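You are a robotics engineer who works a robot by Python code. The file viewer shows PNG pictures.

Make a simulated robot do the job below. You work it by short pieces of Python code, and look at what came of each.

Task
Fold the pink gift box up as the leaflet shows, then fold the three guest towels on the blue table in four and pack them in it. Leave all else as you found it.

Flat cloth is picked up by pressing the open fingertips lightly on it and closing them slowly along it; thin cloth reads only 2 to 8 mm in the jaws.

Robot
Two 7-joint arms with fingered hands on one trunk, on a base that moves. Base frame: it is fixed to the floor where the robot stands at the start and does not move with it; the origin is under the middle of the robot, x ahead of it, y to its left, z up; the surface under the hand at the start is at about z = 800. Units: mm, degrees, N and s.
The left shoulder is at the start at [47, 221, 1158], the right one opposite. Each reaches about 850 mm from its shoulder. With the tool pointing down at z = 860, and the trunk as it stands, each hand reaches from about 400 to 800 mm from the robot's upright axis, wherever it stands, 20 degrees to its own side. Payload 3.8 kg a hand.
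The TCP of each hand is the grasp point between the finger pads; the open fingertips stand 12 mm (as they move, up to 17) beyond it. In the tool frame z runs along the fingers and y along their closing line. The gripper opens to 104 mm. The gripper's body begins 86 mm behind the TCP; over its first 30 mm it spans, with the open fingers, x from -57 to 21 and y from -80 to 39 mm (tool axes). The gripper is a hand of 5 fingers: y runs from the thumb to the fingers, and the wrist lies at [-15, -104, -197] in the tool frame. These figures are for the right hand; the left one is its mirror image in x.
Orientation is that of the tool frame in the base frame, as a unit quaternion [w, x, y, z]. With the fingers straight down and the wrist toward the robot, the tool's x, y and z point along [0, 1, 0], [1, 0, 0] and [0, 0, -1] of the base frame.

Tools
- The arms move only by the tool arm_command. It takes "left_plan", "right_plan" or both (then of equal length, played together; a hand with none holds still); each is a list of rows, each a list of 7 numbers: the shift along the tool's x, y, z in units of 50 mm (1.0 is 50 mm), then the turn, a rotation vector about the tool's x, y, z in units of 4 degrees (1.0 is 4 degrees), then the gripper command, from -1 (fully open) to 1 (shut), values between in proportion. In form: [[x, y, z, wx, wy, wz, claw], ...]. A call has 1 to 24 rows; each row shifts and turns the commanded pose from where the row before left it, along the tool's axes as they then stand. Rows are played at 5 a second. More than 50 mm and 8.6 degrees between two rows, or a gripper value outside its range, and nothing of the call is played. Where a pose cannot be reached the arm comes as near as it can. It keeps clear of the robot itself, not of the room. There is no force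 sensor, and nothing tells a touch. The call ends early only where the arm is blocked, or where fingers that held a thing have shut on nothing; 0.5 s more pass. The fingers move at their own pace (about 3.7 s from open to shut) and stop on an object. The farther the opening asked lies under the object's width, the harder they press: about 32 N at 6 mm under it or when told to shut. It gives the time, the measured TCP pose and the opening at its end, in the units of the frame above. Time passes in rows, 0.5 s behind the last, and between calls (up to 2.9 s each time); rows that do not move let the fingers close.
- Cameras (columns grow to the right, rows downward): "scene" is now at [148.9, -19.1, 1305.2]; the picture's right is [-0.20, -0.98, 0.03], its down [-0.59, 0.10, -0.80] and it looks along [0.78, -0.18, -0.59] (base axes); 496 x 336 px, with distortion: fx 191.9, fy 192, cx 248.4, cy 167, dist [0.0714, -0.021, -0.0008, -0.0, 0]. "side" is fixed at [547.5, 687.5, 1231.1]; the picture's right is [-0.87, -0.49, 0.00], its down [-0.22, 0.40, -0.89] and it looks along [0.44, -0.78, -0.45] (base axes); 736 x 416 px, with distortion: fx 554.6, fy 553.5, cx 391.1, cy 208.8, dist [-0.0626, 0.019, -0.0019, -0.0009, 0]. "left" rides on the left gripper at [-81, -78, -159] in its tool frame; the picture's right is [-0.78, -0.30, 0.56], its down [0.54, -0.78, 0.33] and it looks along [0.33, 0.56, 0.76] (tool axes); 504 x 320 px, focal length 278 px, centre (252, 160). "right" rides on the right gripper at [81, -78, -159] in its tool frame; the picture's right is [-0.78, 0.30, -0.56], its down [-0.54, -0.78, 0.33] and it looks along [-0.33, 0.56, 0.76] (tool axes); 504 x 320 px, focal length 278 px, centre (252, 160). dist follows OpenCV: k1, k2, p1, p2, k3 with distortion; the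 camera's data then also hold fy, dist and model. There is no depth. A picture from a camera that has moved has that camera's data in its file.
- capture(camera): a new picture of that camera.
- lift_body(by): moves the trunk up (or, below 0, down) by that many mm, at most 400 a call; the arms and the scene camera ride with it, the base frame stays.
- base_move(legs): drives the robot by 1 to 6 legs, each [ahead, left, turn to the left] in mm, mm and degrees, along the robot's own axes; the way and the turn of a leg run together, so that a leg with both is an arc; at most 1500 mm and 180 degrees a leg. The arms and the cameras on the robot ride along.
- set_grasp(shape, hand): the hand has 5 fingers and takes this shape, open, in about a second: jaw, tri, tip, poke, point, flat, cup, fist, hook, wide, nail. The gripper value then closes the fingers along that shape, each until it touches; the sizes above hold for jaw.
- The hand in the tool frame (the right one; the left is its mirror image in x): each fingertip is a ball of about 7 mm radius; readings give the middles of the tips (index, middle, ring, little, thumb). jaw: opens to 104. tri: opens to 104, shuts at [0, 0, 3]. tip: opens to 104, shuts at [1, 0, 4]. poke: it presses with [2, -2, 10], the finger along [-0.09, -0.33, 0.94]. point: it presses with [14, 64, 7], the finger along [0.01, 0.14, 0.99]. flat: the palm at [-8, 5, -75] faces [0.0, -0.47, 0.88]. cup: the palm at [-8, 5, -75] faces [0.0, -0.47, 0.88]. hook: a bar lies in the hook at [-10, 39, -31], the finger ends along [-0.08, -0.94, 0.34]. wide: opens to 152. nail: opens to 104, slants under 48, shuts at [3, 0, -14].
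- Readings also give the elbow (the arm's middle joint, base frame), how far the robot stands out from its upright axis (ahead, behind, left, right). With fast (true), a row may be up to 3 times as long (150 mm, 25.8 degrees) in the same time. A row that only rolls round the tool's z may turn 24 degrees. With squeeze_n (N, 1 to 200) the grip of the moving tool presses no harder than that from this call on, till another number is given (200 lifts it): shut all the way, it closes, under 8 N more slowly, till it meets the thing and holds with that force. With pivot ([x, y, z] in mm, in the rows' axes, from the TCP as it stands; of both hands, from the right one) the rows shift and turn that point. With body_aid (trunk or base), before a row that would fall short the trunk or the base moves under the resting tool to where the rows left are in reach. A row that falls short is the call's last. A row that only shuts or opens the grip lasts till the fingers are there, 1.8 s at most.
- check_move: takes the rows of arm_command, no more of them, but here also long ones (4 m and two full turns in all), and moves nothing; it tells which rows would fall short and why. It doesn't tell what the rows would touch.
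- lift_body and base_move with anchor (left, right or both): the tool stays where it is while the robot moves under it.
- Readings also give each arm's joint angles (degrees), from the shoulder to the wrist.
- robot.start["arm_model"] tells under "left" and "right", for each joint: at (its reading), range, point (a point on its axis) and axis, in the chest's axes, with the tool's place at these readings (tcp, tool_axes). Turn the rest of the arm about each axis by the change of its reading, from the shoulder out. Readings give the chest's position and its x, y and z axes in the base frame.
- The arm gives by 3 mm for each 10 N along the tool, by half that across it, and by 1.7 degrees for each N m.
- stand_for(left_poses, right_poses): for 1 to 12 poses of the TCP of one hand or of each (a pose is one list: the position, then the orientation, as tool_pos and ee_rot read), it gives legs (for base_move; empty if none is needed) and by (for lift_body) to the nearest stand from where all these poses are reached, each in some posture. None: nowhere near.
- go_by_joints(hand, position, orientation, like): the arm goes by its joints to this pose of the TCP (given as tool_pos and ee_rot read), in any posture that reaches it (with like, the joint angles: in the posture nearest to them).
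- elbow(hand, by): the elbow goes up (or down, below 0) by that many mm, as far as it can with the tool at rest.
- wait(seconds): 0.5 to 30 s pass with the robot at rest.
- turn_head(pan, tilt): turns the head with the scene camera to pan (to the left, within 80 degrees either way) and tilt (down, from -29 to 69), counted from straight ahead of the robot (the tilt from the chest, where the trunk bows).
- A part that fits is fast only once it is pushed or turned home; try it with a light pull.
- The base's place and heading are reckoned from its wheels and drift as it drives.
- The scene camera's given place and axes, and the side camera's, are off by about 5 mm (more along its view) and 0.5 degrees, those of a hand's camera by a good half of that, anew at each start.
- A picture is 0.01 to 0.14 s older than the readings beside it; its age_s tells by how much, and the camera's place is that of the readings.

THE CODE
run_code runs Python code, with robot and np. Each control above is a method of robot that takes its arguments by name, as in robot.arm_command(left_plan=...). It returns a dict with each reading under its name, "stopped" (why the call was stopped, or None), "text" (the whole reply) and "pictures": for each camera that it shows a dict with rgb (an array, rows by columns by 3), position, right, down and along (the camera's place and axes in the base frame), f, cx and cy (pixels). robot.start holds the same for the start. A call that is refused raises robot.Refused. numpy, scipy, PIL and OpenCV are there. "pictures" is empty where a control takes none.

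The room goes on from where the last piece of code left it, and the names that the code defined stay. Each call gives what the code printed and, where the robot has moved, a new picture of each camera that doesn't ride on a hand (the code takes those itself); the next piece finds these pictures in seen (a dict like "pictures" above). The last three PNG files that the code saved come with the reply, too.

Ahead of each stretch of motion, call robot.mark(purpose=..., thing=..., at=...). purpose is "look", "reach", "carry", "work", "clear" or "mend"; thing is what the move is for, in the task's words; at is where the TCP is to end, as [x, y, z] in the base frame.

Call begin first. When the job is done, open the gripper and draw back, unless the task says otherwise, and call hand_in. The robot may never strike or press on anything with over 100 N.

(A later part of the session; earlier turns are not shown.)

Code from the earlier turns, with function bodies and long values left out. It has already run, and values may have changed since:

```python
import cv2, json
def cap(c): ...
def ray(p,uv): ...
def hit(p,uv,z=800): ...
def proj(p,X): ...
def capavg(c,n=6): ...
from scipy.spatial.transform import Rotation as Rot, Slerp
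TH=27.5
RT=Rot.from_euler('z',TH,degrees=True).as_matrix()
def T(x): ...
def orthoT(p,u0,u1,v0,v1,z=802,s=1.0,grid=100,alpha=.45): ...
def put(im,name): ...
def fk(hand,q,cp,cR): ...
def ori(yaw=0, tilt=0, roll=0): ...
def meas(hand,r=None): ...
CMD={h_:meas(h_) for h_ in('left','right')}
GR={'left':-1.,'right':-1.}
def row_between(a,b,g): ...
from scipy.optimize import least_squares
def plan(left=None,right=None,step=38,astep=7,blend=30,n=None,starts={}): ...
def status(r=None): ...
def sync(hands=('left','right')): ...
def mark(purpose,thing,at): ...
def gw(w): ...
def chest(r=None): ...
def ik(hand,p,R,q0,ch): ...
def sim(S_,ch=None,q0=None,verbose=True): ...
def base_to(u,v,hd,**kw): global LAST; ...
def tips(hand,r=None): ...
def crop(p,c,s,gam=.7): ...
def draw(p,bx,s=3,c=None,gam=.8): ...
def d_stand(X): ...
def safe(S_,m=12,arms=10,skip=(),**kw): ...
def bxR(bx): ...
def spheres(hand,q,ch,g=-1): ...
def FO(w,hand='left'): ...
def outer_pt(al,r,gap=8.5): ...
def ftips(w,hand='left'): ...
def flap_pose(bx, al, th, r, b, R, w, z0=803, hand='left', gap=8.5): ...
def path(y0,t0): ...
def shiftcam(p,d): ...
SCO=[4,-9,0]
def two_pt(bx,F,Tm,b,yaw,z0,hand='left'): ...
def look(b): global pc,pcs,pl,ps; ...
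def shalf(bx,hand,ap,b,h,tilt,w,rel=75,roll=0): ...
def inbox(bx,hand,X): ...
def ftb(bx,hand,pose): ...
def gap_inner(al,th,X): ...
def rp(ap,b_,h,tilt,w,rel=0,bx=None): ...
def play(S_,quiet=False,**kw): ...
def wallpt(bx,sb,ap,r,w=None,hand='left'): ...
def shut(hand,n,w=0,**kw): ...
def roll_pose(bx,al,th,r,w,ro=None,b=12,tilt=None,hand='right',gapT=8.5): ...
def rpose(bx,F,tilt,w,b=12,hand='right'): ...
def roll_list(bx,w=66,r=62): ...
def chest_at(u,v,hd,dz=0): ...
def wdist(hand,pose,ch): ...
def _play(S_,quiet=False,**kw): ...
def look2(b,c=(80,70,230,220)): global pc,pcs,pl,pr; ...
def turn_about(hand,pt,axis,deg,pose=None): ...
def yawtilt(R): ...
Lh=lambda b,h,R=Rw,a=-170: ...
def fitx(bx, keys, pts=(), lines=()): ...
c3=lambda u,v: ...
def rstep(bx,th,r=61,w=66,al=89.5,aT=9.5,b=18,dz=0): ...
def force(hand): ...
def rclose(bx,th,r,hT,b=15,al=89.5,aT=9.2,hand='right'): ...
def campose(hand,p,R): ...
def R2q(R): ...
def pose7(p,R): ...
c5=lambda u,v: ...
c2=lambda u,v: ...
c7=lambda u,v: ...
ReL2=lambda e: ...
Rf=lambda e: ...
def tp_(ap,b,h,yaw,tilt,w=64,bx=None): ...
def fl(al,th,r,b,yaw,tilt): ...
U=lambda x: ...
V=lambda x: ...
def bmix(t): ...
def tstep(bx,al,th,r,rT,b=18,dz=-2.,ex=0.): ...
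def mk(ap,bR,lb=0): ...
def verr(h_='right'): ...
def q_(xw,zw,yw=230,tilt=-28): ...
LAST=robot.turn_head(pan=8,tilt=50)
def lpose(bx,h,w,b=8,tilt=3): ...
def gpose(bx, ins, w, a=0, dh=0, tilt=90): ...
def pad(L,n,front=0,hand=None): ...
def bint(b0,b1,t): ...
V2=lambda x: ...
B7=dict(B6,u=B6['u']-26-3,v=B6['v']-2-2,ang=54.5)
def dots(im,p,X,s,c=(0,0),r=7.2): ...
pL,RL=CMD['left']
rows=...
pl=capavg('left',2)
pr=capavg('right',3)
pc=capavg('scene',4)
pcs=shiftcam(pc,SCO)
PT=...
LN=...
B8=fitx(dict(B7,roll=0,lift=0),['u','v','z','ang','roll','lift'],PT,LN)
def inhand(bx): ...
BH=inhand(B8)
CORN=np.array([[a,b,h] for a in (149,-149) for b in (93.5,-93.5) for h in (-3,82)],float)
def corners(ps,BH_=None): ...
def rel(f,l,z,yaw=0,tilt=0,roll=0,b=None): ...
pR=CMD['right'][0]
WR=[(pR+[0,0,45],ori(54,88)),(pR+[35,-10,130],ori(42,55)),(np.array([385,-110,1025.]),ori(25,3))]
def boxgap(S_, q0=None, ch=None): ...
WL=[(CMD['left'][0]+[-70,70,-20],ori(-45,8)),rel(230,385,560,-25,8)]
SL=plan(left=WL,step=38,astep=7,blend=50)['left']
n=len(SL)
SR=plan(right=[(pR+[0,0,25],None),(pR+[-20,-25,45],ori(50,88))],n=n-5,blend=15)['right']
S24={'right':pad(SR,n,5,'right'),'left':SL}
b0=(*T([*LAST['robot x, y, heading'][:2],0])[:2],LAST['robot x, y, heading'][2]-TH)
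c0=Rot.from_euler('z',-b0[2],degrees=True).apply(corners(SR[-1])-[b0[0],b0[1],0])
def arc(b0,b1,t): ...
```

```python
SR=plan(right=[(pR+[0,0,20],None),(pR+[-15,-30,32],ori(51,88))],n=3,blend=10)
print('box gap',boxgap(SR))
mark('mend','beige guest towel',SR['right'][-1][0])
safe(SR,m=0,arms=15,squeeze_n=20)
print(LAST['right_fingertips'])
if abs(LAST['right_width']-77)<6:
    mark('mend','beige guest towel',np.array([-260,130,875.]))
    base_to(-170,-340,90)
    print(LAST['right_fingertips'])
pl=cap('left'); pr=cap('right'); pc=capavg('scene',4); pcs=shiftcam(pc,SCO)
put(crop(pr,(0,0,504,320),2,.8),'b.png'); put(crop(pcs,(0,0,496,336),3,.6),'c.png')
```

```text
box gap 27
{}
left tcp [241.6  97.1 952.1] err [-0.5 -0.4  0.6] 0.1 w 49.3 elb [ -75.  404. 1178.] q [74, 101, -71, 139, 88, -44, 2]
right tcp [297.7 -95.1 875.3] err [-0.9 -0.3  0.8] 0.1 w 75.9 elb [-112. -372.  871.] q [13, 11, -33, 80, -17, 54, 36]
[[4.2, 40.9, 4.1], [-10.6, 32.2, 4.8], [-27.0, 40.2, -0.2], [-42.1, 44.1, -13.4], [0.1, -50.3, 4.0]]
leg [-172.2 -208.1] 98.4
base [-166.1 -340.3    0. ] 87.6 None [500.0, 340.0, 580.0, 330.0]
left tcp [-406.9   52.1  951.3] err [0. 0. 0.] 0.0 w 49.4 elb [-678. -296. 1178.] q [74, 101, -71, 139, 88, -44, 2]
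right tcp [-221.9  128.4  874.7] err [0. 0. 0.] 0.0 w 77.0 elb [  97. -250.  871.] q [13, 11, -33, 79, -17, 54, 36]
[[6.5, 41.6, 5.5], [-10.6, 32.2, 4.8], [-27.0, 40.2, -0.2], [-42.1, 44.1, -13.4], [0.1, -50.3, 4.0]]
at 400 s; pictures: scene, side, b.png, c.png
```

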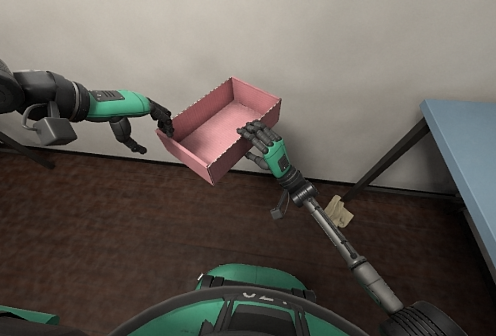

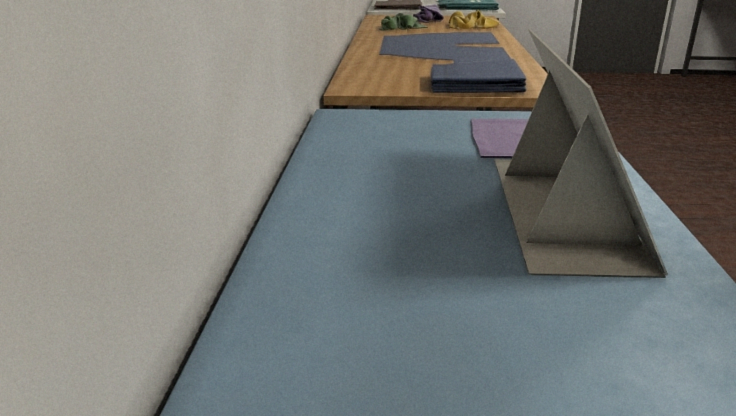

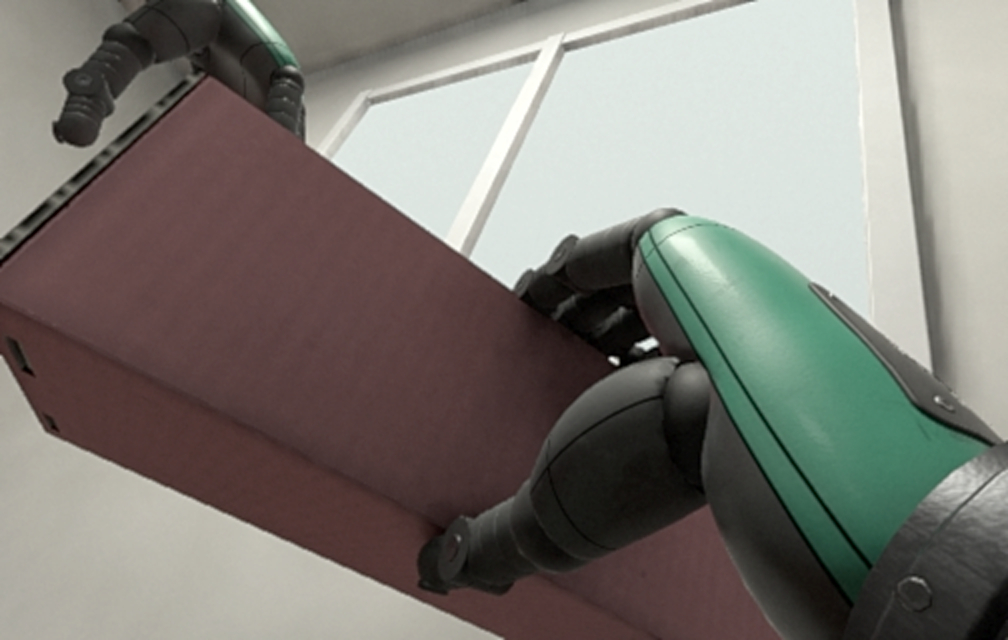

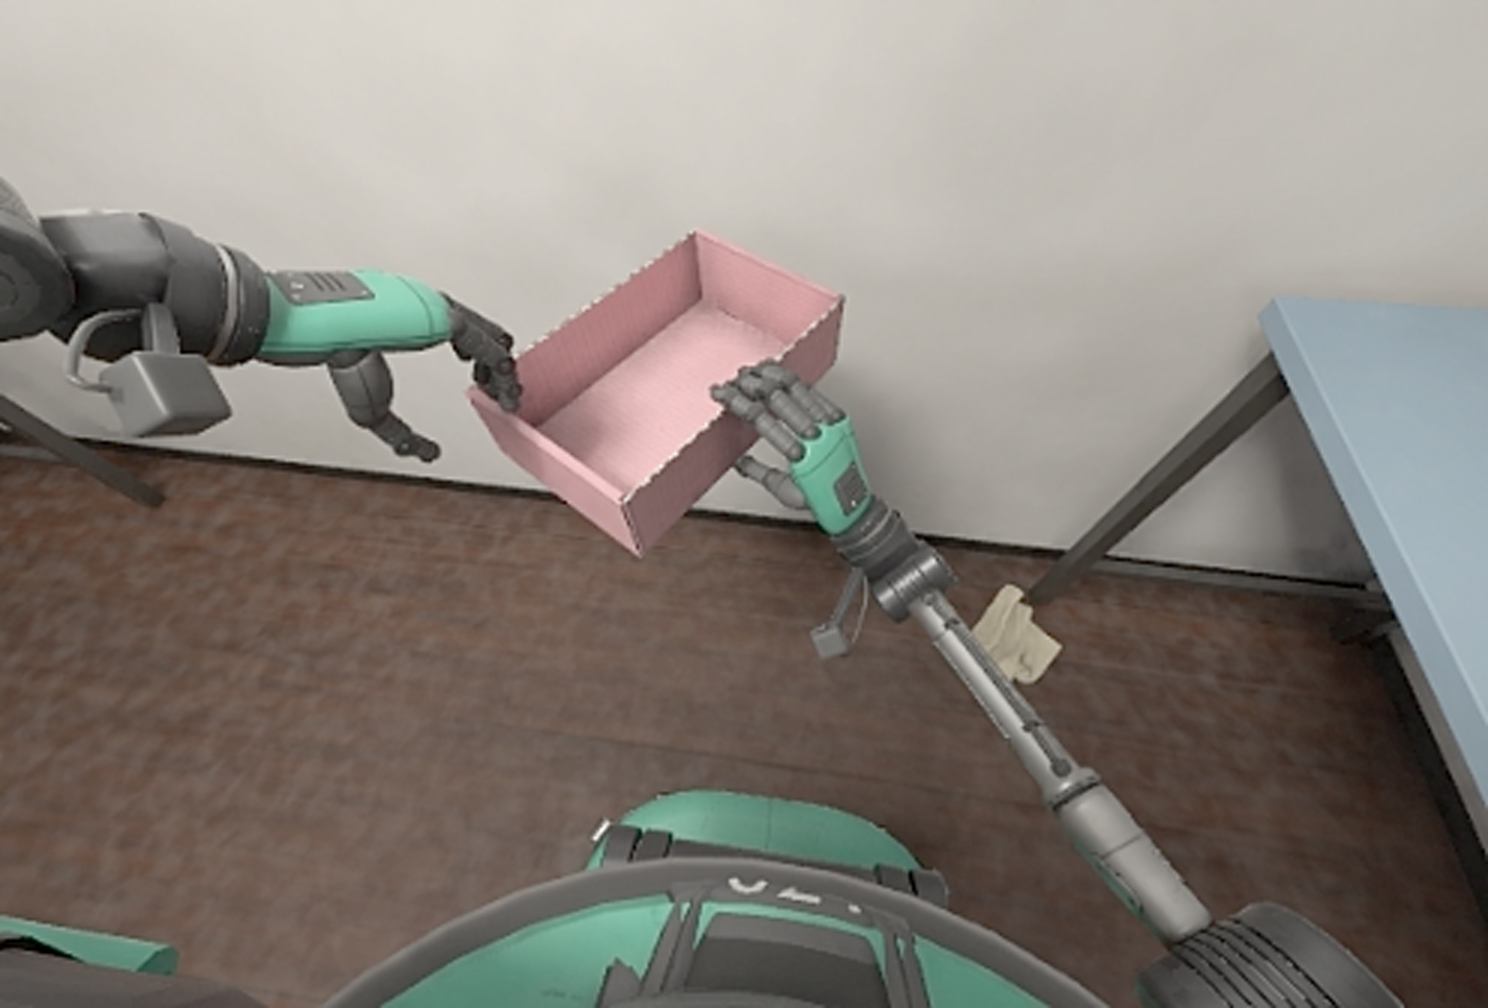

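```python
W3=lambda x:np.array(x)/3-.33
print('other table leg',T(hit(pcs,W3([[155,505]]),0)).round(),'our leg',T(hit(pcs,W3([[1035,602]]),0)).round(),'skirting foot',T(hit(pcs,W3([[200,458],[500,497],[1000,556]]),0)).round())
print('table edge',T(hit(pcs,W3([[1278,298],[1380,540],[1487,790]]),800)).round())
im=orthoT(pcs,-100,650,50,750,z=3,s=1.4,grid=100); put((255*(im/255.)**.6).astype(np.uint8),'c.png')
ch=chest()
PL=rel(240,380,570,-20,10)
for q0 in ([15,25,-20,60,0,0,0],[10,30,-50,70,30,-20,0],[0,20,0,70,60,20,-60]):
    q,e=ik('left',PL[0],PL[1],q0,ch); print(q.round(),round(e,1),fk('left',q,*ch)[2][3].round())
PR=rel(335,-350,445,10,0)
for via in (rel(440,-120,720,35,50),rel(430,-150,700,25,45),rel(430,-150,680,45,40)):
    S={'right':plan(right=[via,PR],step=32,astep=6,blend=80)['right']}
    q=np.array(LAST['right_joint angles'],float); o=[]
    for ps in S['right']: q,e=ik('right',ps[0],ps[1],q,ch); o.append(q.round().astype(int).tolist())
    print(len(o),o[::4],o[-1],boxgap(S))
print(robot.check_move(right_plan=[row_between(a,b,1) for a,b in zip([CMD['right']]+S['right'],S['right'])])['text'][:500])
```

```text
other table leg [-1774.   450.     0.] our leg [418. 380.   0.] skirting foot [[-1752.   603.     0.]
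 [ -921.   552.     0.]
 [  357.   493.     0.]]
table edge [[ 381.  420.  800.]
 [ 348.   94.  800.]
 [ 329. -107.  800.]]
[-41.  56. -10.  93.  20.  12.  20.] 0.0 [-629. -381. 1023.]
[-41.  57. -11.  93.  25.  12.  16.] 0.1 [-632. -378. 1025.]
[-31.  68. -30.  93.  65.  20. -13.] 0.2 [-655. -330. 1047.]
21 [[11, 13, -32, 82, -17, 52, 36], [-3, 25, -25, 94, -17, 35, 36], [-13, 31, -19, 97, -16, 21, 36], [-15, 35, -18, 91, -14, 12, 40], [-10, 39, -25, 78, -11, 4, 46], [4, 39, -41, 58, -7, 1, 53]] [4, 39, -41, 58, -7, 1, 53] 43
21 [[10, 13, -32, 82, -17, 51, 36], [-6, 22, -23, 96, -16, 33, 34], [-17, 25, -15, 101, -15, 17, 32], [-19, 30, -14, 94, -13, 8, 35], [-12, 37, -22, 79, -9, 2, 42], [4, 39, -41, 58, -3, 1, 49]] [4, 39, -41, 58, -3, 1, 49] 42
21 [[11, 13, -33, 81, -17, 52, 37], [2, 29, -29, 91, -18, 38, 42], [-3, 41, -28, 93, -19, 26, 47], [-7, 44, -28, 88, -18, 15, 50], [-6, 43, -31, 76, -16, 6, 54], [4, 39, -41, 58, -13, 1, 59]] [4, 39, -41, 58, -13, 1, 59] 44
every row is in reach
right fingertips at the last pose, as now bent (base frame): [[156.0, 104.0, 440.0], [174.0, 107.0, 441.0], [183.0, 122.0, 445.0], [193.0, 134.0, 458.0], [213.0, 33.0, 441.0]]
at 400 s; pictures: scene, side, c.png
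```

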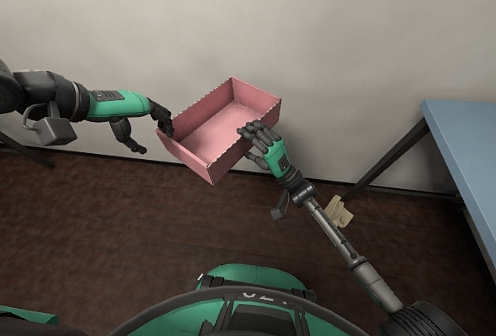

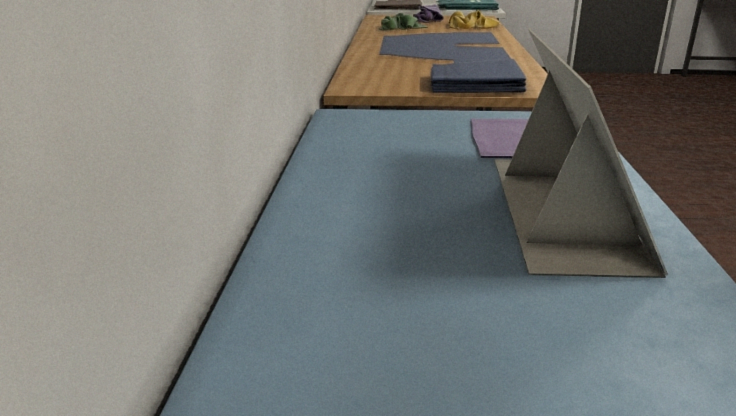

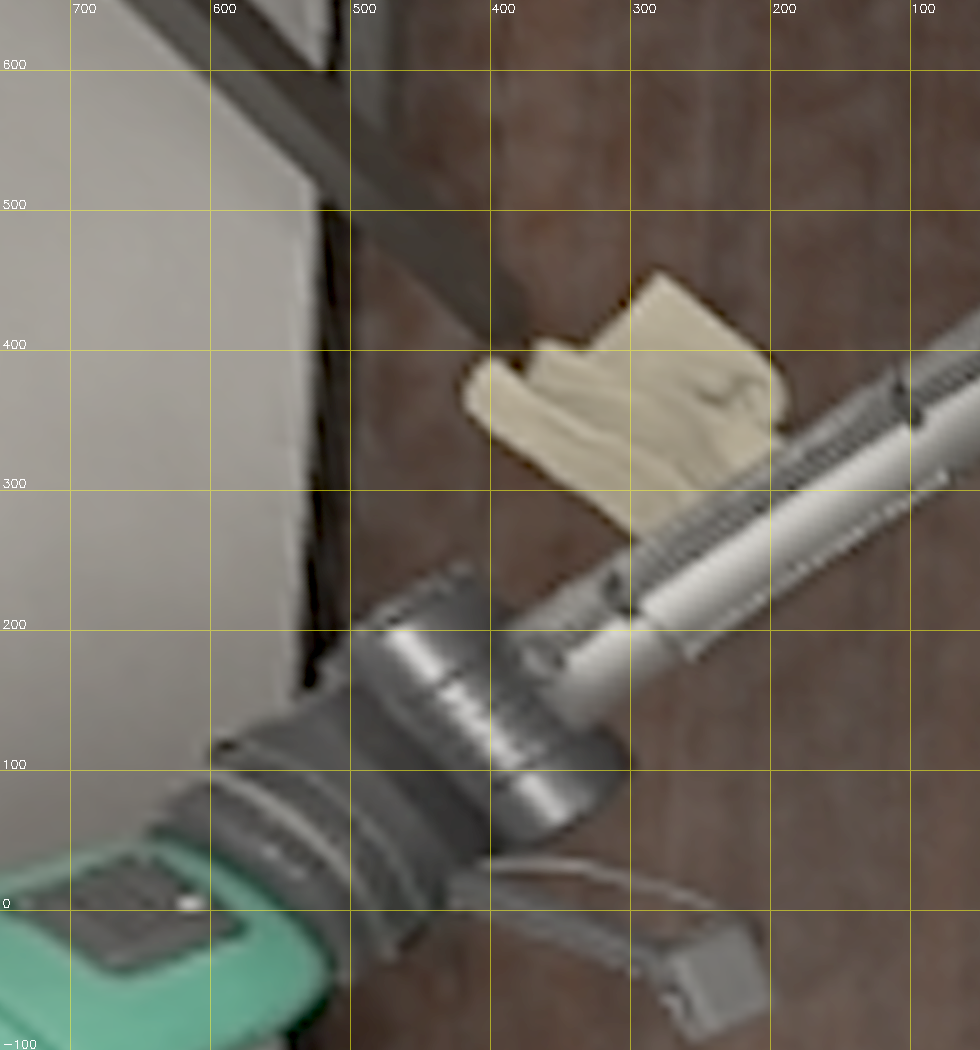

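```python
OO=np.zeros(3)
def T(x): return (np.array(x,float)-OO)@RT
def B(x): return np.array(x,float)@RT.T+OO
def shiftcam(p,d):
    q=dict(p); a=LAST['robot x, y, heading'][2]-19.1
    q['position']=np.array(p['position'])+Rot.from_euler('z',27.5+a,degrees=True).apply(np.array(d,float)); return q
def bpose():
    x,y,a=LAST['robot x, y, heading']; return (*T([x,y,0])[:2],a-TH)
def reframe(dth,pivot,shift):
    global TH,RT,OO
    pivot=np.array([*pivot[:2],0.]); shift=np.array([*shift[:2],0.])
    cb={h_:(B(CMD[h_][0]),RT@CMD[h_][1]) for h_ in CMD}; pb=B(pivot)
    TH=TH-dth; RT=Rot.from_euler('z',TH,degrees=True).as_matrix(); OO=pb-RT@(pivot+shift)
    for h_ in CMD: CMD[h_]=(T(cb[h_][0]),RT.T@cb[h_][1])
    print('base now',np.round(bpose(),1))
pcs=shiftcam(pc,SCO)
reframe(2.9,bpose(),(18,-19))
print('leg',T(hit(pcs,W3([[1035,602]]),0)).round(),'skirting foot',T(hit(pcs,W3([[200,458],[500,497],[1000,556]]),0)).round().tolist())
print('table edge',T(hit(pcs,W3([[1278,298],[1380,540],[1487,790]]),800)).round().tolist(),'towel far',T(hit(pcs,W3([[1062,650]]),4)).round())
PR=rel(335,-335,450,10,0)
S={'right':plan(right=[rel(430,-150,700,25,45),PR],step=32,astep=6,blend=80)['right']}
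for ps in S['right'][::4]+S['right'][-1:]: c=corners(ps); print(c.min(0).round(),c.max(0).round())
mark('mend','beige guest towel',PR[0])
play(S,squeeze_n=20); print(LAST['right_fingertips'],LAST['stands out'])
pr=cap('right'); put(crop(pr,(0,0,504,320),2,.8),'b.png')
```

```text
base now [-148.1 -359.3   90.5]
leg [403. 404.   0.] skirting foot [[-1776.0, 516.0, 0.0], [-944.0, 508.0, 0.0], [336.0, 514.0, 0.0]]
table edge [[364.0, 442.0, 800.0], [348.0, 115.0, 800.0], [338.0, -87.0, 800.0]] towel far [444. 295.   4.]
[-439.  -19.  806.] [-117.  337.  909.]
[-342.  -23.  674.] [ 15. 330. 840.]
[-223.  -23.  562.] [134. 292. 754.]
[-121.  -43.  448.] [219. 221. 655.]
[-31. -69. 344.] [292. 132. 549.]
[ 41. -88. 269.] [351.  52. 462.]
[ 41. -88. 269.] [351.  52. 462.]
left tcp [-407.8   20.   951.7] err [ 0.7 -0.4  0.4] 0.0 w 49.4 elb [-662. -341. 1178.] q [74, 101, -71, 139, 88, -44, 2]
right tcp [184.4 -20.8 449.4] err [ 0.4  0.5 -0.6] 0.3 w 74.5 elb [ 240. -308.  917.] q [2, 39, -39, 61, 1, -2, 44]
[[6.3, 39.6, 4.8], [-10.6, 32.2, 4.8], [-26.8, 38.5, 1.2], [-42.6, 44.5, -12.9], [0.1, -50.3, 4.0]] [450.0, 340.0, 580.0, 460.0]
at 405 s; pictures: scene, side, b.png
```

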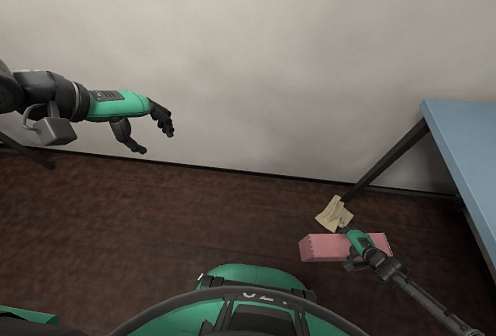

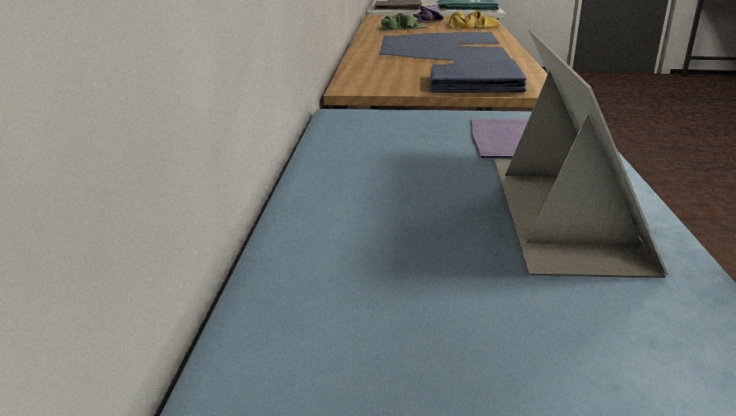

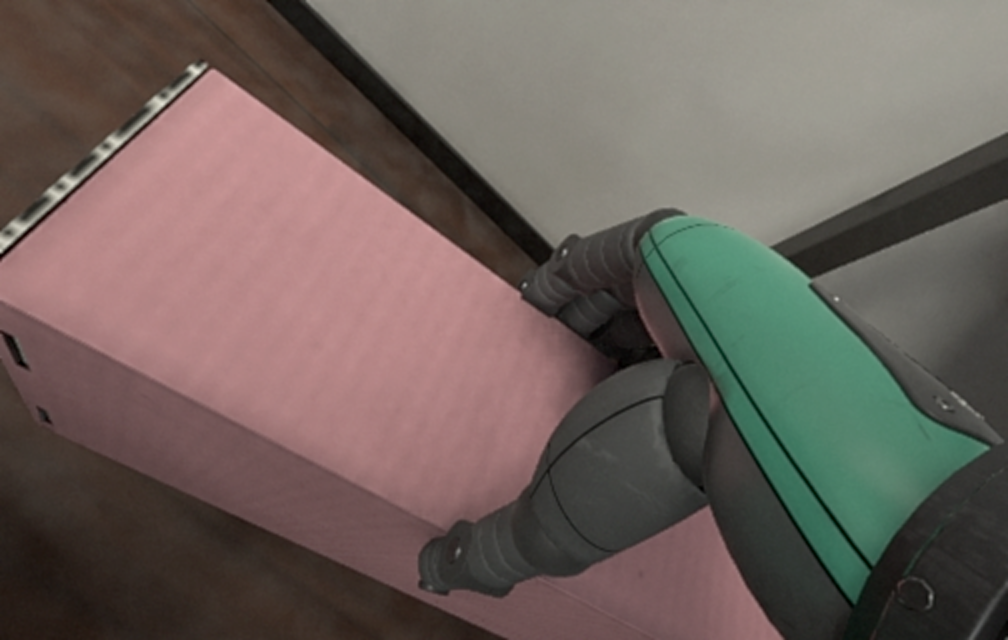

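```python
ch=chest(); PL=rel(190,400,520,-25,0)
q,e=ik('left',PL[0],PL[1],[-20,30,-15,70,10,10,10],ch); print(q.round(),e,fk('left',q,*ch)[2][3].round())
mark('clear','beige guest towel',PL[0])
LAST=robot.go_by_joints(hand='left',position=[float(x) for x in B(PL[0])],orientation=R2q(PL[1]),like=[float(x) for x in q])
print(LAST['stopped']); CMD['left']=PL; status()
mark('mend','beige guest towel',CMD['right'][0]+[0,0,-235])
LAST=robot.lift_body(by=-235); print(LAST['stopped'],LAST['stands out'],LAST['trunk travel left (down, up)'],chest()); sync(); status(); print(LAST['right_fingertips'])
pr=cap('right'); pl=cap('left'); pc=capavg('scene',4); pcs=shiftcam(pc,SCO)
put(crop(pr,(0,0,504,320),2,.8),'b.png'); put(crop(pl,(0,0,504,320),2,.7),'a.png'); put(crop(pcs,(0,0,496,336),3,.6),'c.png')
```

```text
[-31.  60. -25.  84.  17.  11.  24.] 0.15830531331030107 [-616. -395. 1019.]
None
left tcp [-549.9 -173.5  520.4] err [-0.3 -0.7  0.4] 0.4 w 49.4 elb [-616. -396. 1018.] q [-32, 60, -24, 84, 16, 12, 24]
right tcp [184.3 -20.8 449.9] err [ 0.3  0.6 -0.1] 0.3 w 76.0 elb [ 241. -308.  917.] q [2, 39, -39, 62, 1, -2, 44]
None [400.0, 340.0, 530.0, 470.0] [0.0, 456.0] (array([-150.02535752, -241.23639883,  890.4       ]), array([[-0.00956138, -0.99999711, -0.00569894],
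       [ 0.85905103, -0.01113067,  0.51171786],
       [-0.5118    ,  0.        ,  0.8591    ]]))
left tcp [-549.6 -172.5  286.6] err [0. 0. 0.] 0.0 w 49.4 elb [-609. -365.  797.] q [-44, 55, 2, 97, 16, 16, 16]
right tcp [184.6 -20.5 216.4] err [0. 0. 0.] 0.0 w 74.9 elb [ 254. -321.  673.] q [-7, 40, -14, 88, 11, -6, 22]
[[5.6, 39.8, 2.8], [-10.6, 32.2, 4.8], [-26.8, 38.5, 1.2], [-42.6, 44.5, -12.9], [0.1, -50.3, 4.0]]
at 412 s; pictures: scene, side, b.png, a.png, c.png
```

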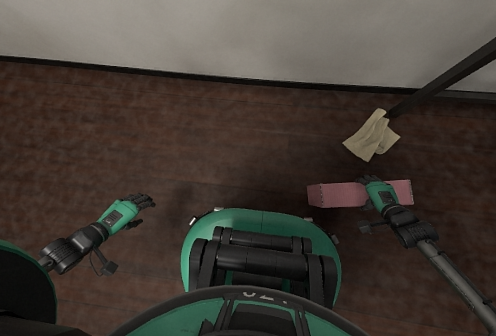

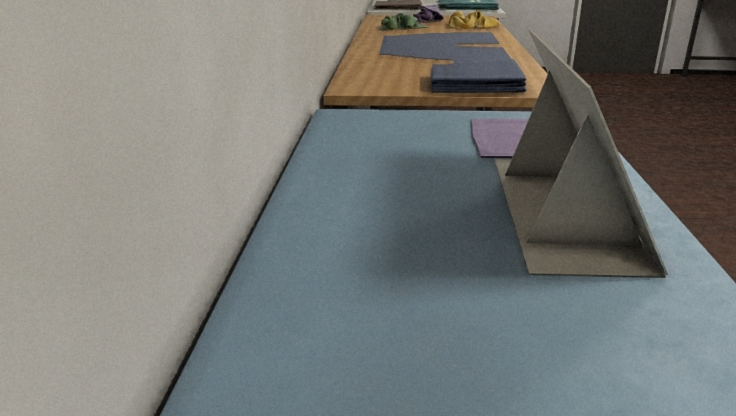

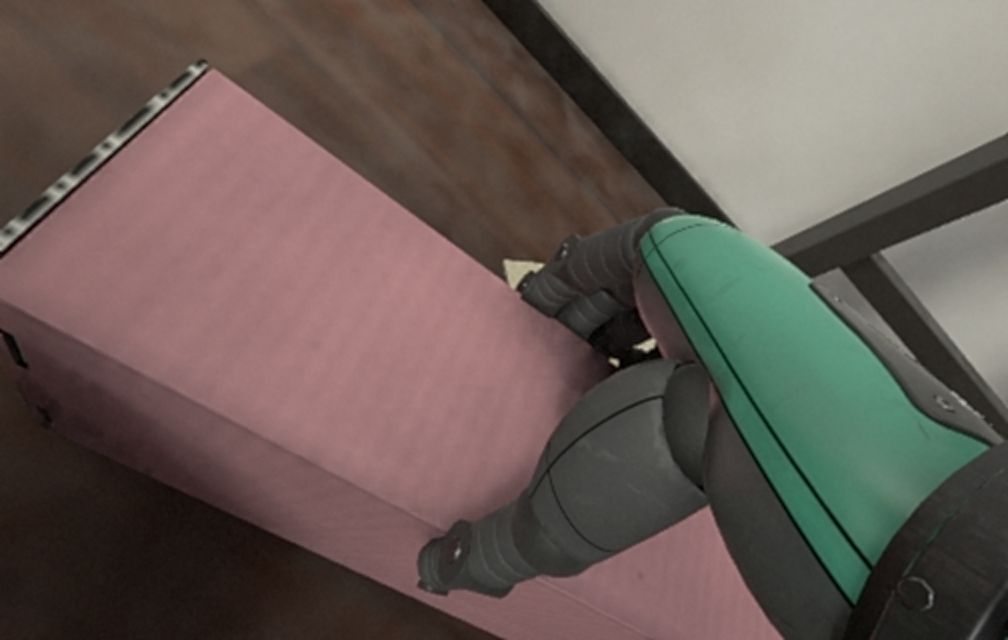

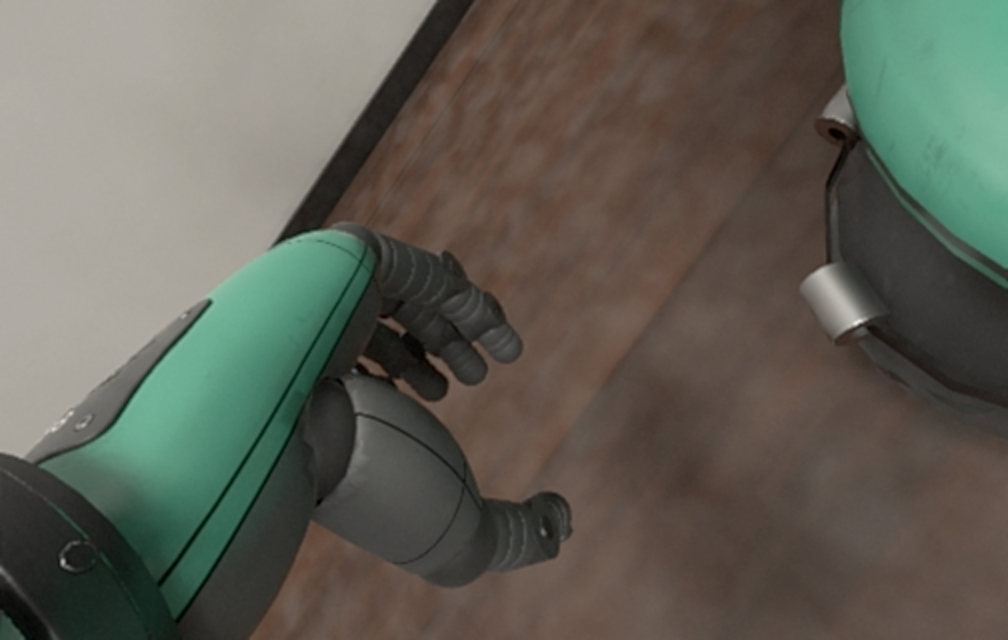

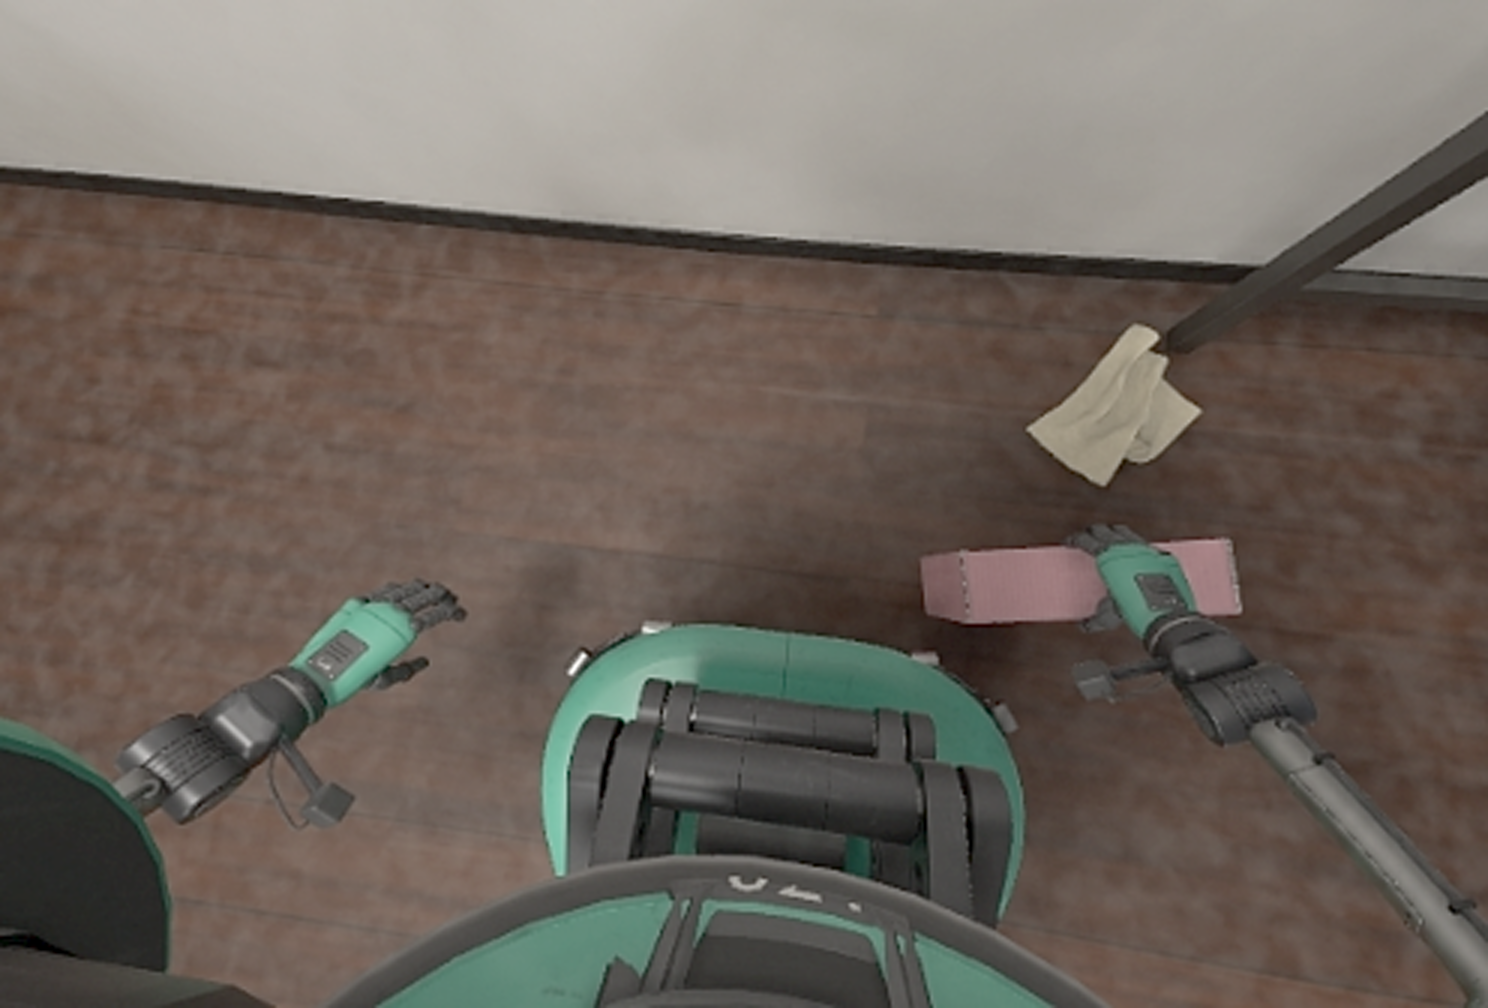

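```python
def fitH(BH0,pts,lines,w=None):
    p,R=meas('right')
    def Wp(x,P): return B(p+(BH0[0]+x[:3]+np.array(P,float)@(Rot.from_rotvec(np.radians(x[3:])).as_matrix()@BH0[1]).T)@R.T)
    def res(x):
        r=[(proj(c,Wp(x,P)).ravel()-uv) for c,P,uv in pts]
        for c,P1,P2,uvs in lines:
            o=np.array(c['position']); n=np.cross(Wp(x,P1)-o,Wp(x,P2)-o); n/=np.linalg.norm(n); r.append(ray(c,uvs)@n*c['f'])
        return np.concatenate(r+[x[:3]*.15,x[3:]*.3])
    s=least_squares(res,np.zeros(6),loss='soft_l1'); print(s.x.round(1),'res',s.fun[:-6].round(1))
    return (BH0[0]+s.x[:3],Rot.from_rotvec(np.radians(s.x[3:])).as_matrix()@BH0[1])
U2=lambda x:np.array(x)/2-.25
BH2=fitH(BH,[(pr,(145,93.5,81),U2([210,68])),(pr,(149,-93.5,-3),U2([40,427]))],[(pr,(145,93.5,81),(-145,93.5,81),U2([[520,292]])),(pr,(145,93.5,-3),(-145,93.5,-3),U2([[0,303],[450,528]])),(pr,(145,-93.5,-3),(-145,-93.5,-3),U2([[505,640]]))])
def drawH(c,s,cr,ps=None,BH_=None,gam=.6):
    im=crop(c,cr,s,gam); X=corners(ps or meas('right'),BH_)
    for i in range(8):
        for j in range(i):
            if bin(i^j).count('1')==1:
                uv=(proj(c,B(np.linspace(X[i],X[j],8)))-cr[:2]+.5)*s-.5
                if np.isfinite(uv).all(): cv2.polylines(im,[np.round(uv).astype(np.int32)],False,(0,255,255),1,cv2.LINE_AA)
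    return im
print(corners(meas('right'),BH2).round())
pc=capavg('scene',8); pcs=shiftcam(pc,SCO)
put(drawH(pcs,8,(290,80,470,230),None,BH2),'a.png')
im=orthoT(pcs,-100,600,-150,600,z=3,s=1.5,grid=100); put((255*(im/255.)**.6).astype(np.uint8),'c.png')
put(drawH(pr,2,(0,0,504,320),None,BH2,.8),'b.png')
```

```text
[-0.9  2.5 -4.3 -0.1  0.5  0. ] res [-0.1  0.1 -0.1  0.3  0.1  0.9 -0.9  0.7]
[[ 58. -85. 229.]
 [ 43.  -1. 230.]
 [ 58. -81.  42.]
 [ 43.   2.  43.]
 [351. -32. 229.]
 [336.  51. 231.]
 [351. -29.  42.]
 [336.  55.  44.]]
at 412 s; pictures: a.png, c.png, b.png
```

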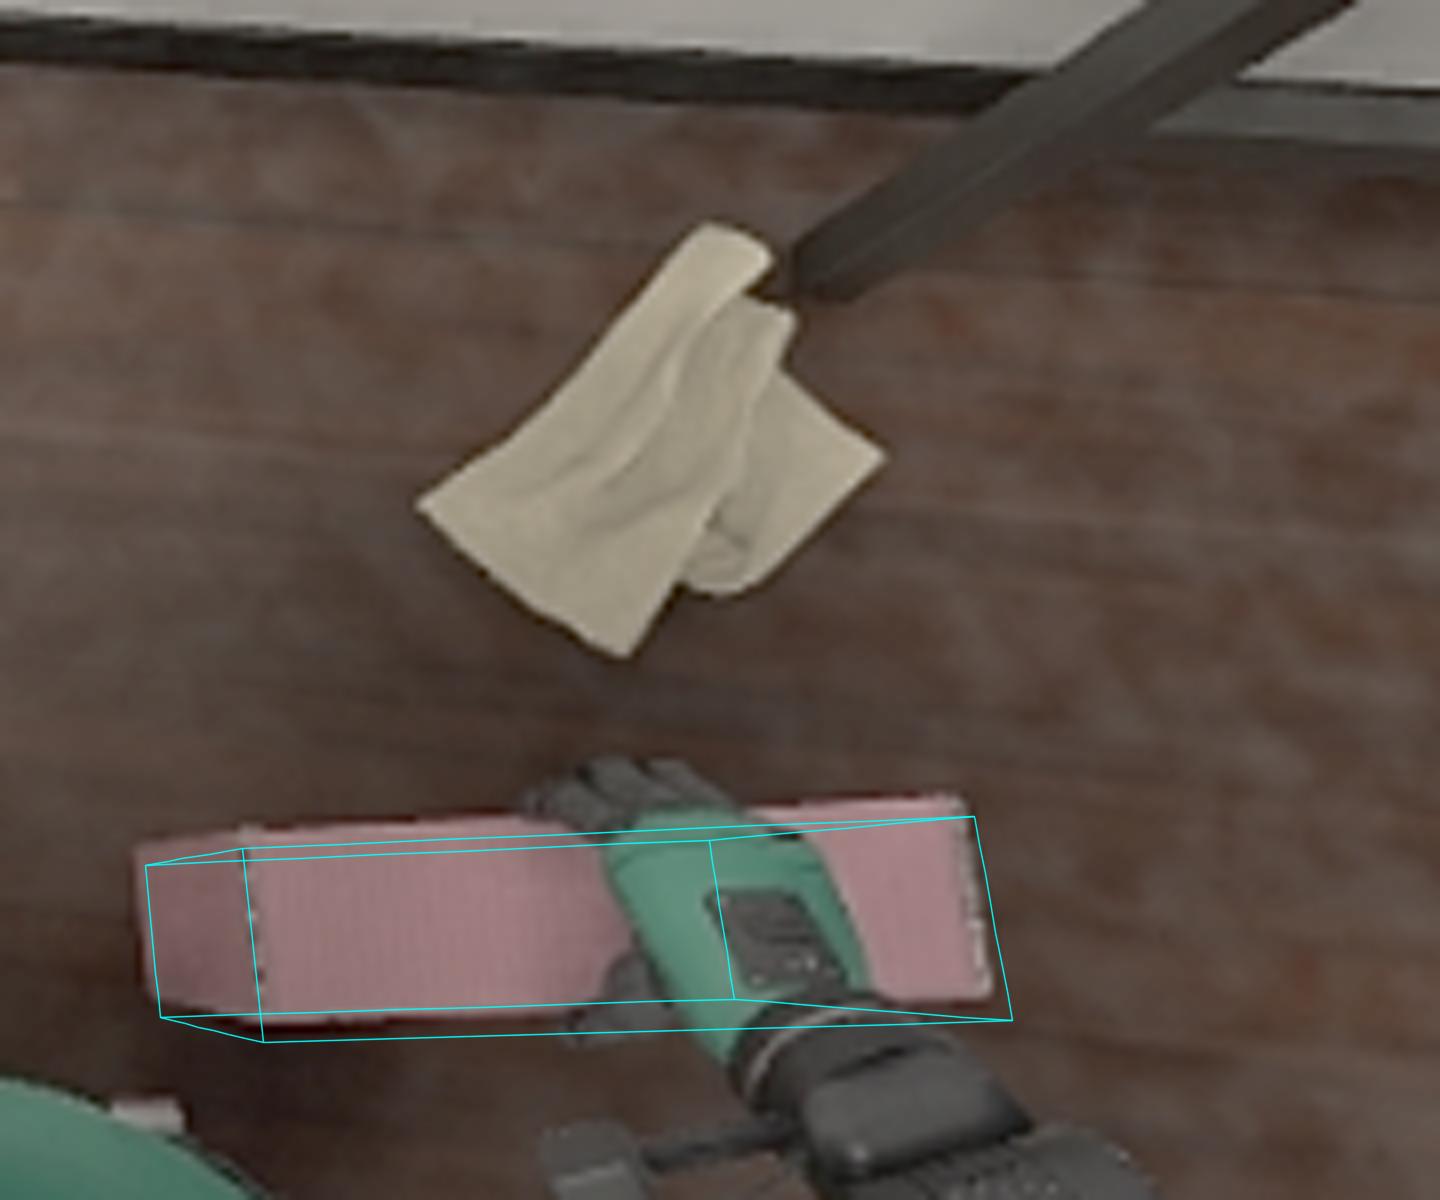

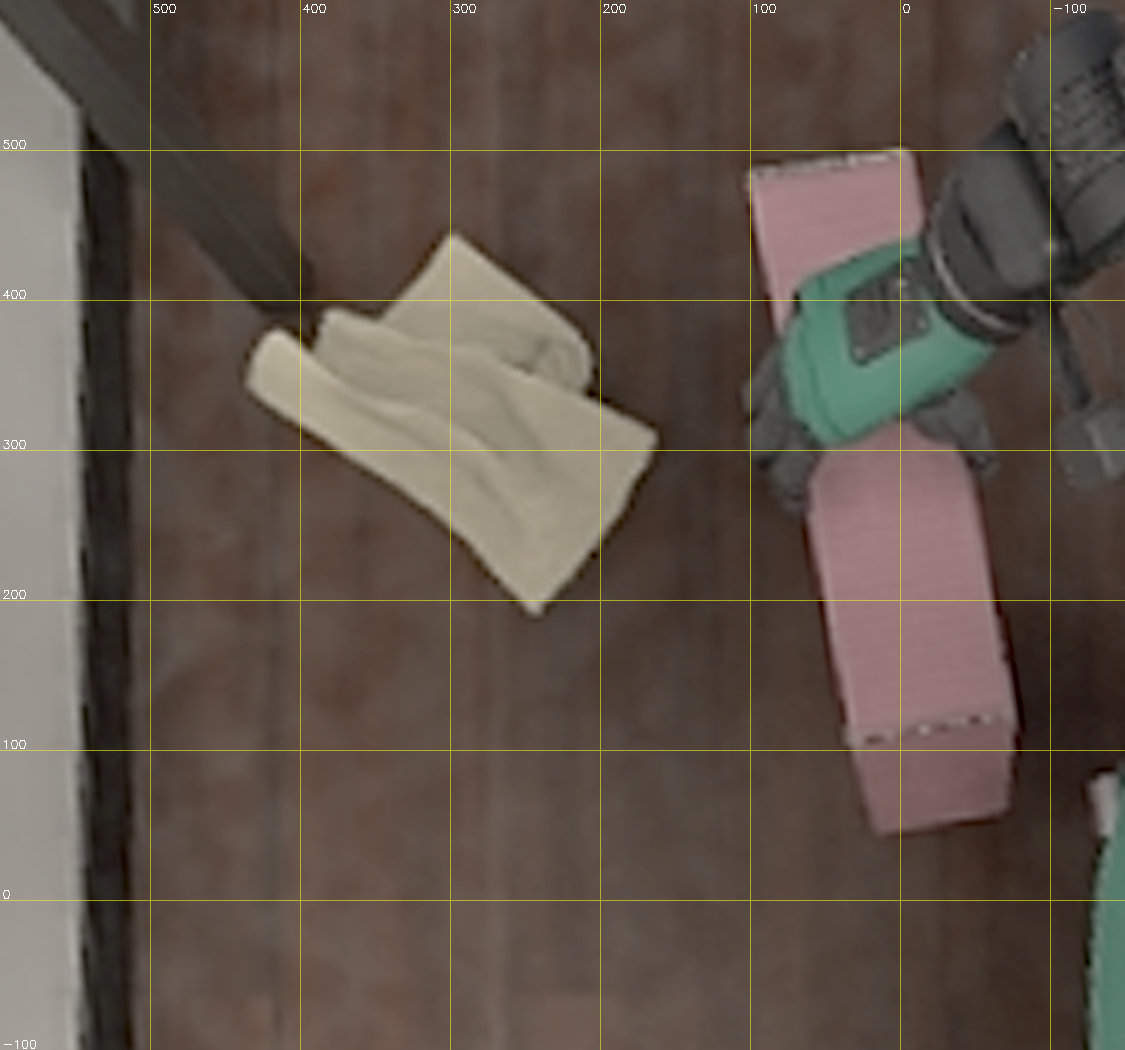

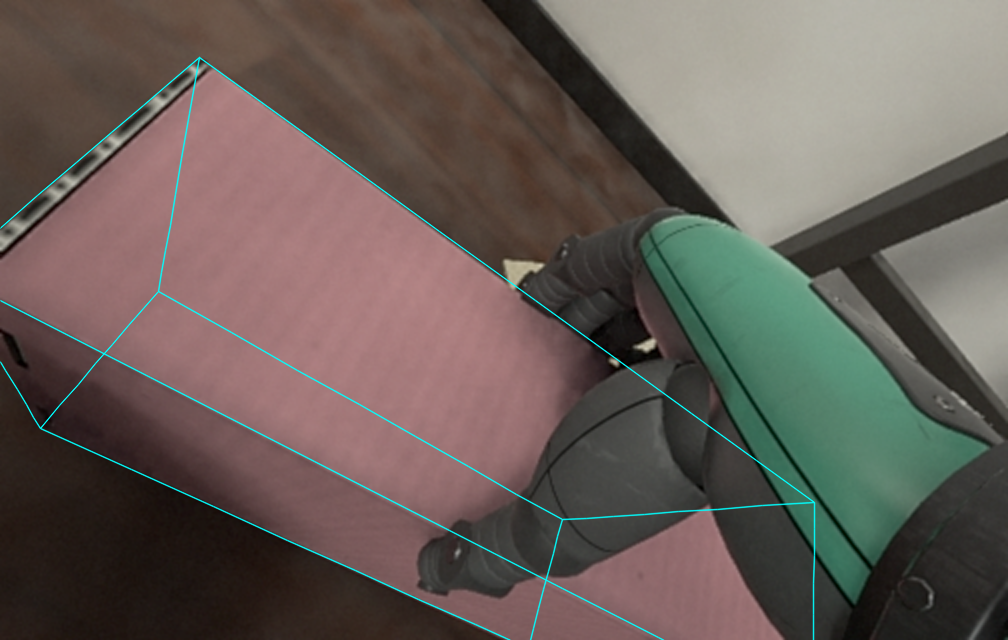

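```python
BH=BH2
def lippose(u,v,yaw,z=0,tilt=-1):
    # pose that puts the middle of the lip (lower rim) at (u,v,z)
    R=ori(yaw,tilt); off=BH[0]+BH[1]@np.array([0,-93.5,82]); return (np.array([u,v,z])-R@off,R,1.)
def underclear(q,ch):
    X,nm=spheres('right',q,ch,0); P=X[:,:3]
    d1=np.linalg.norm(np.c_[np.maximum(0,343-P[:,0]),np.maximum(0,P[:,1]-450),np.maximum(0,np.abs(P[:,2]-785)-16)],axis=1)-X[:,3]
    d2=np.linalg.norm(np.c_[np.maximum(0,380-P[:,0]),np.maximum(0,P[:,1]-430),np.maximum(0,np.abs(P[:,2]-740)-35)],axis=1)-X[:,3]
    d3=np.linalg.norm(np.c_[np.maximum(0,np.abs(P[:,0]-410)-22),np.maximum(0,np.abs(P[:,1]-402)-22)],axis=1)-X[:,3]
    d4=510-P[:,1]-X[:,3]
    return [(round(d.min()),nm[d.argmin()]) for d in (d1,d2,d3,d4)]
q=np.array(LAST['right_joint angles'],float)
for (bu,bv),L in (((-120,-255),[lippose(215,130,100,42),lippose(338,132,100)]),((-120,-112),[lippose(332,275,100),lippose(275,305,103),lippose(212,335,103)]),((-120,-20),[lippose(212,427,103),lippose(205,470,93),lippose(205,495,90)])):
    ch=chest_at(bu,bv,90.5)
    for ps in L:
        q,e=ik('right',ps[0],ps[1],q,ch); c=corners(ps); print(bu,bv,ps[0].round(),'e',round(e,1),q.round(),'elb',fk('right',q,*ch)[2][3].round(),underclear(q,ch),'M',c[[6,7],:2].round().tolist())
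```

```text
-120 -255 [209.  84. 216.] e 0.1 [ -7.  39. -13.  89.  11.  -8.  22.] elb [ 279. -218.  670.] [(61, 'upper'), (52, 'upper'), (276, 'fing'), (367, 'fing')] M [[376.0, 71.0], [362.0, 155.0]]
-120 -255 [332.  86. 174.] e 0.0 [ 14.  51. -40.  58.  21.  15.  33.] elb [ 315. -133.  675.] [(35, 'upper'), (16, 'upper'), (236, 'fing'), (365, 'fing')] M [[499.0, 73.0], [485.0, 157.0]]
-120 -112 [326. 229. 174.] e 0.2 [ 13.  51. -38.  59.  21.  14.  32.] elb [315.   7. 674.] [(36, 'upper'), (17, 'upper'), (95, 'fing'), (222, 'fing')] M [[493.0, 216.0], [479.0, 300.0]]
-120 -112 [271. 258. 174.] e 0.1 [ 15.  48. -37.  66.  20.   6.  28.] elb [305.  10. 664.] [(47, 'upper'), (31, 'upper'), (101, 'fing'), (190, 'fing')] M [[439.0, 255.0], [420.0, 338.0]]
-120 -112 [208. 288. 174.] e 0.3 [ 15.  41. -32.  71.  17.  -4.  22.] elb [278.   5. 641.] [(75, 'upper'), (66, 'upper'), (141, 'knuck'), (160, 'fing')] M [[376.0, 285.0], [357.0, 368.0]]
-120 -20 [208. 380. 174.] e 0.3 [ 15.  41. -32.  71.  17.  -4.  22.] elb [278.  97. 641.] [(75, 'upper'), (66, 'upper'), (123, 'j6'), (68, 'fing')] M [[376.0, 377.0], [357.0, 460.0]]
-120 -20 [193. 425. 174.] e 0.3 [ 17.  30. -21.  69.  12. -12.  22.] elb [235. 100. 613.] [(116, 'upper'), (117, 'upper'), (135, 'j6'), (30, 'fing')] M [[358.0, 392.0], [354.0, 477.0]]
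-120 -20 [191. 450. 174.] e 0.0 [ 20.  27. -19.  66.  11. -15.  22.] elb [221. 116. 604.] [(126, 'upper'), (133, 'upper'), (136, 'j6'), (7, 'fing')] M [[353.0, 409.0], [354.0, 494.0]]
at 412 s; pictures: none, as the robot has not moved
```

```python
mark('mend','beige guest towel',lippose(338,128,100)[0])
base_to(-120,-262,90.5)
S=plan(right=[lippose(320,126,100,30),lippose(338,128,100,14),lippose(338,128,100,3)],step=20,blend=10)
play(S,squeeze_n=20); print(LAST['right_fingertips'])
def lookF(cr=(290,80,490,240)):
    global pr,pc,pcs
    pr=cap('right'); pc=capavg('scene',6); pcs=shiftcam(pc,SCO)
    put(drawH(pcs,7,cr),'a.png'); put(drawH(pr,2,(0,0,504,320),gam=.8),'b.png'); print('lip',corners(meas('right'))[[3,7]].round().tolist(),'heel',corners(meas('right'))[[2,6]].round().tolist())
lookF()
```

```text
leg [ 97.1 -28.9] 0.0
base [-117.1 -263.8    0. ] 90.8 None [400.0, 390.0, 530.0, 470.0]
left tcp [-522.  -78.  286.] err [0. 0. 0.] 0.0 w 49.4 elb [-581. -270.  796.] q [-44, 55, 2, 97, 16, 16, 16]
right tcp [211.4  74.7 214.9] err [0. 0. 0.] 0.0 w 74.9 elb [ 279. -228.  671.] q [-8, 39, -13, 88, 11, -6, 22]
left tcp [-522.   -78.1  285.9] err [ 0.  -0.1 -0.1] 0.0 w 49.4 elb [-581. -270.  796.] q [-43, 55, 2, 97, 16, 16, 16]
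right tcp [332.4  81.7 176.8] err [0.7 0.2 0.2] 0.1 w 77.7 elb [ 316. -141.  676.] q [14, 52, -38, 59, 18, 14, 36]
[[6.4, 41.3, 5.1], [-11.4, 32.3, 4.3], [-26.8, 38.5, 1.2], [-43.0, 43.4, -13.4], [0.3, -50.8, 4.1]]
lip [[192.0, 103.0, 2.0], [485.0, 153.0, 4.0]] heel [[206.0, 19.0, 2.0], [500.0, 69.0, 4.0]]
at 416 s; pictures: scene, side, a.png, b.png
```

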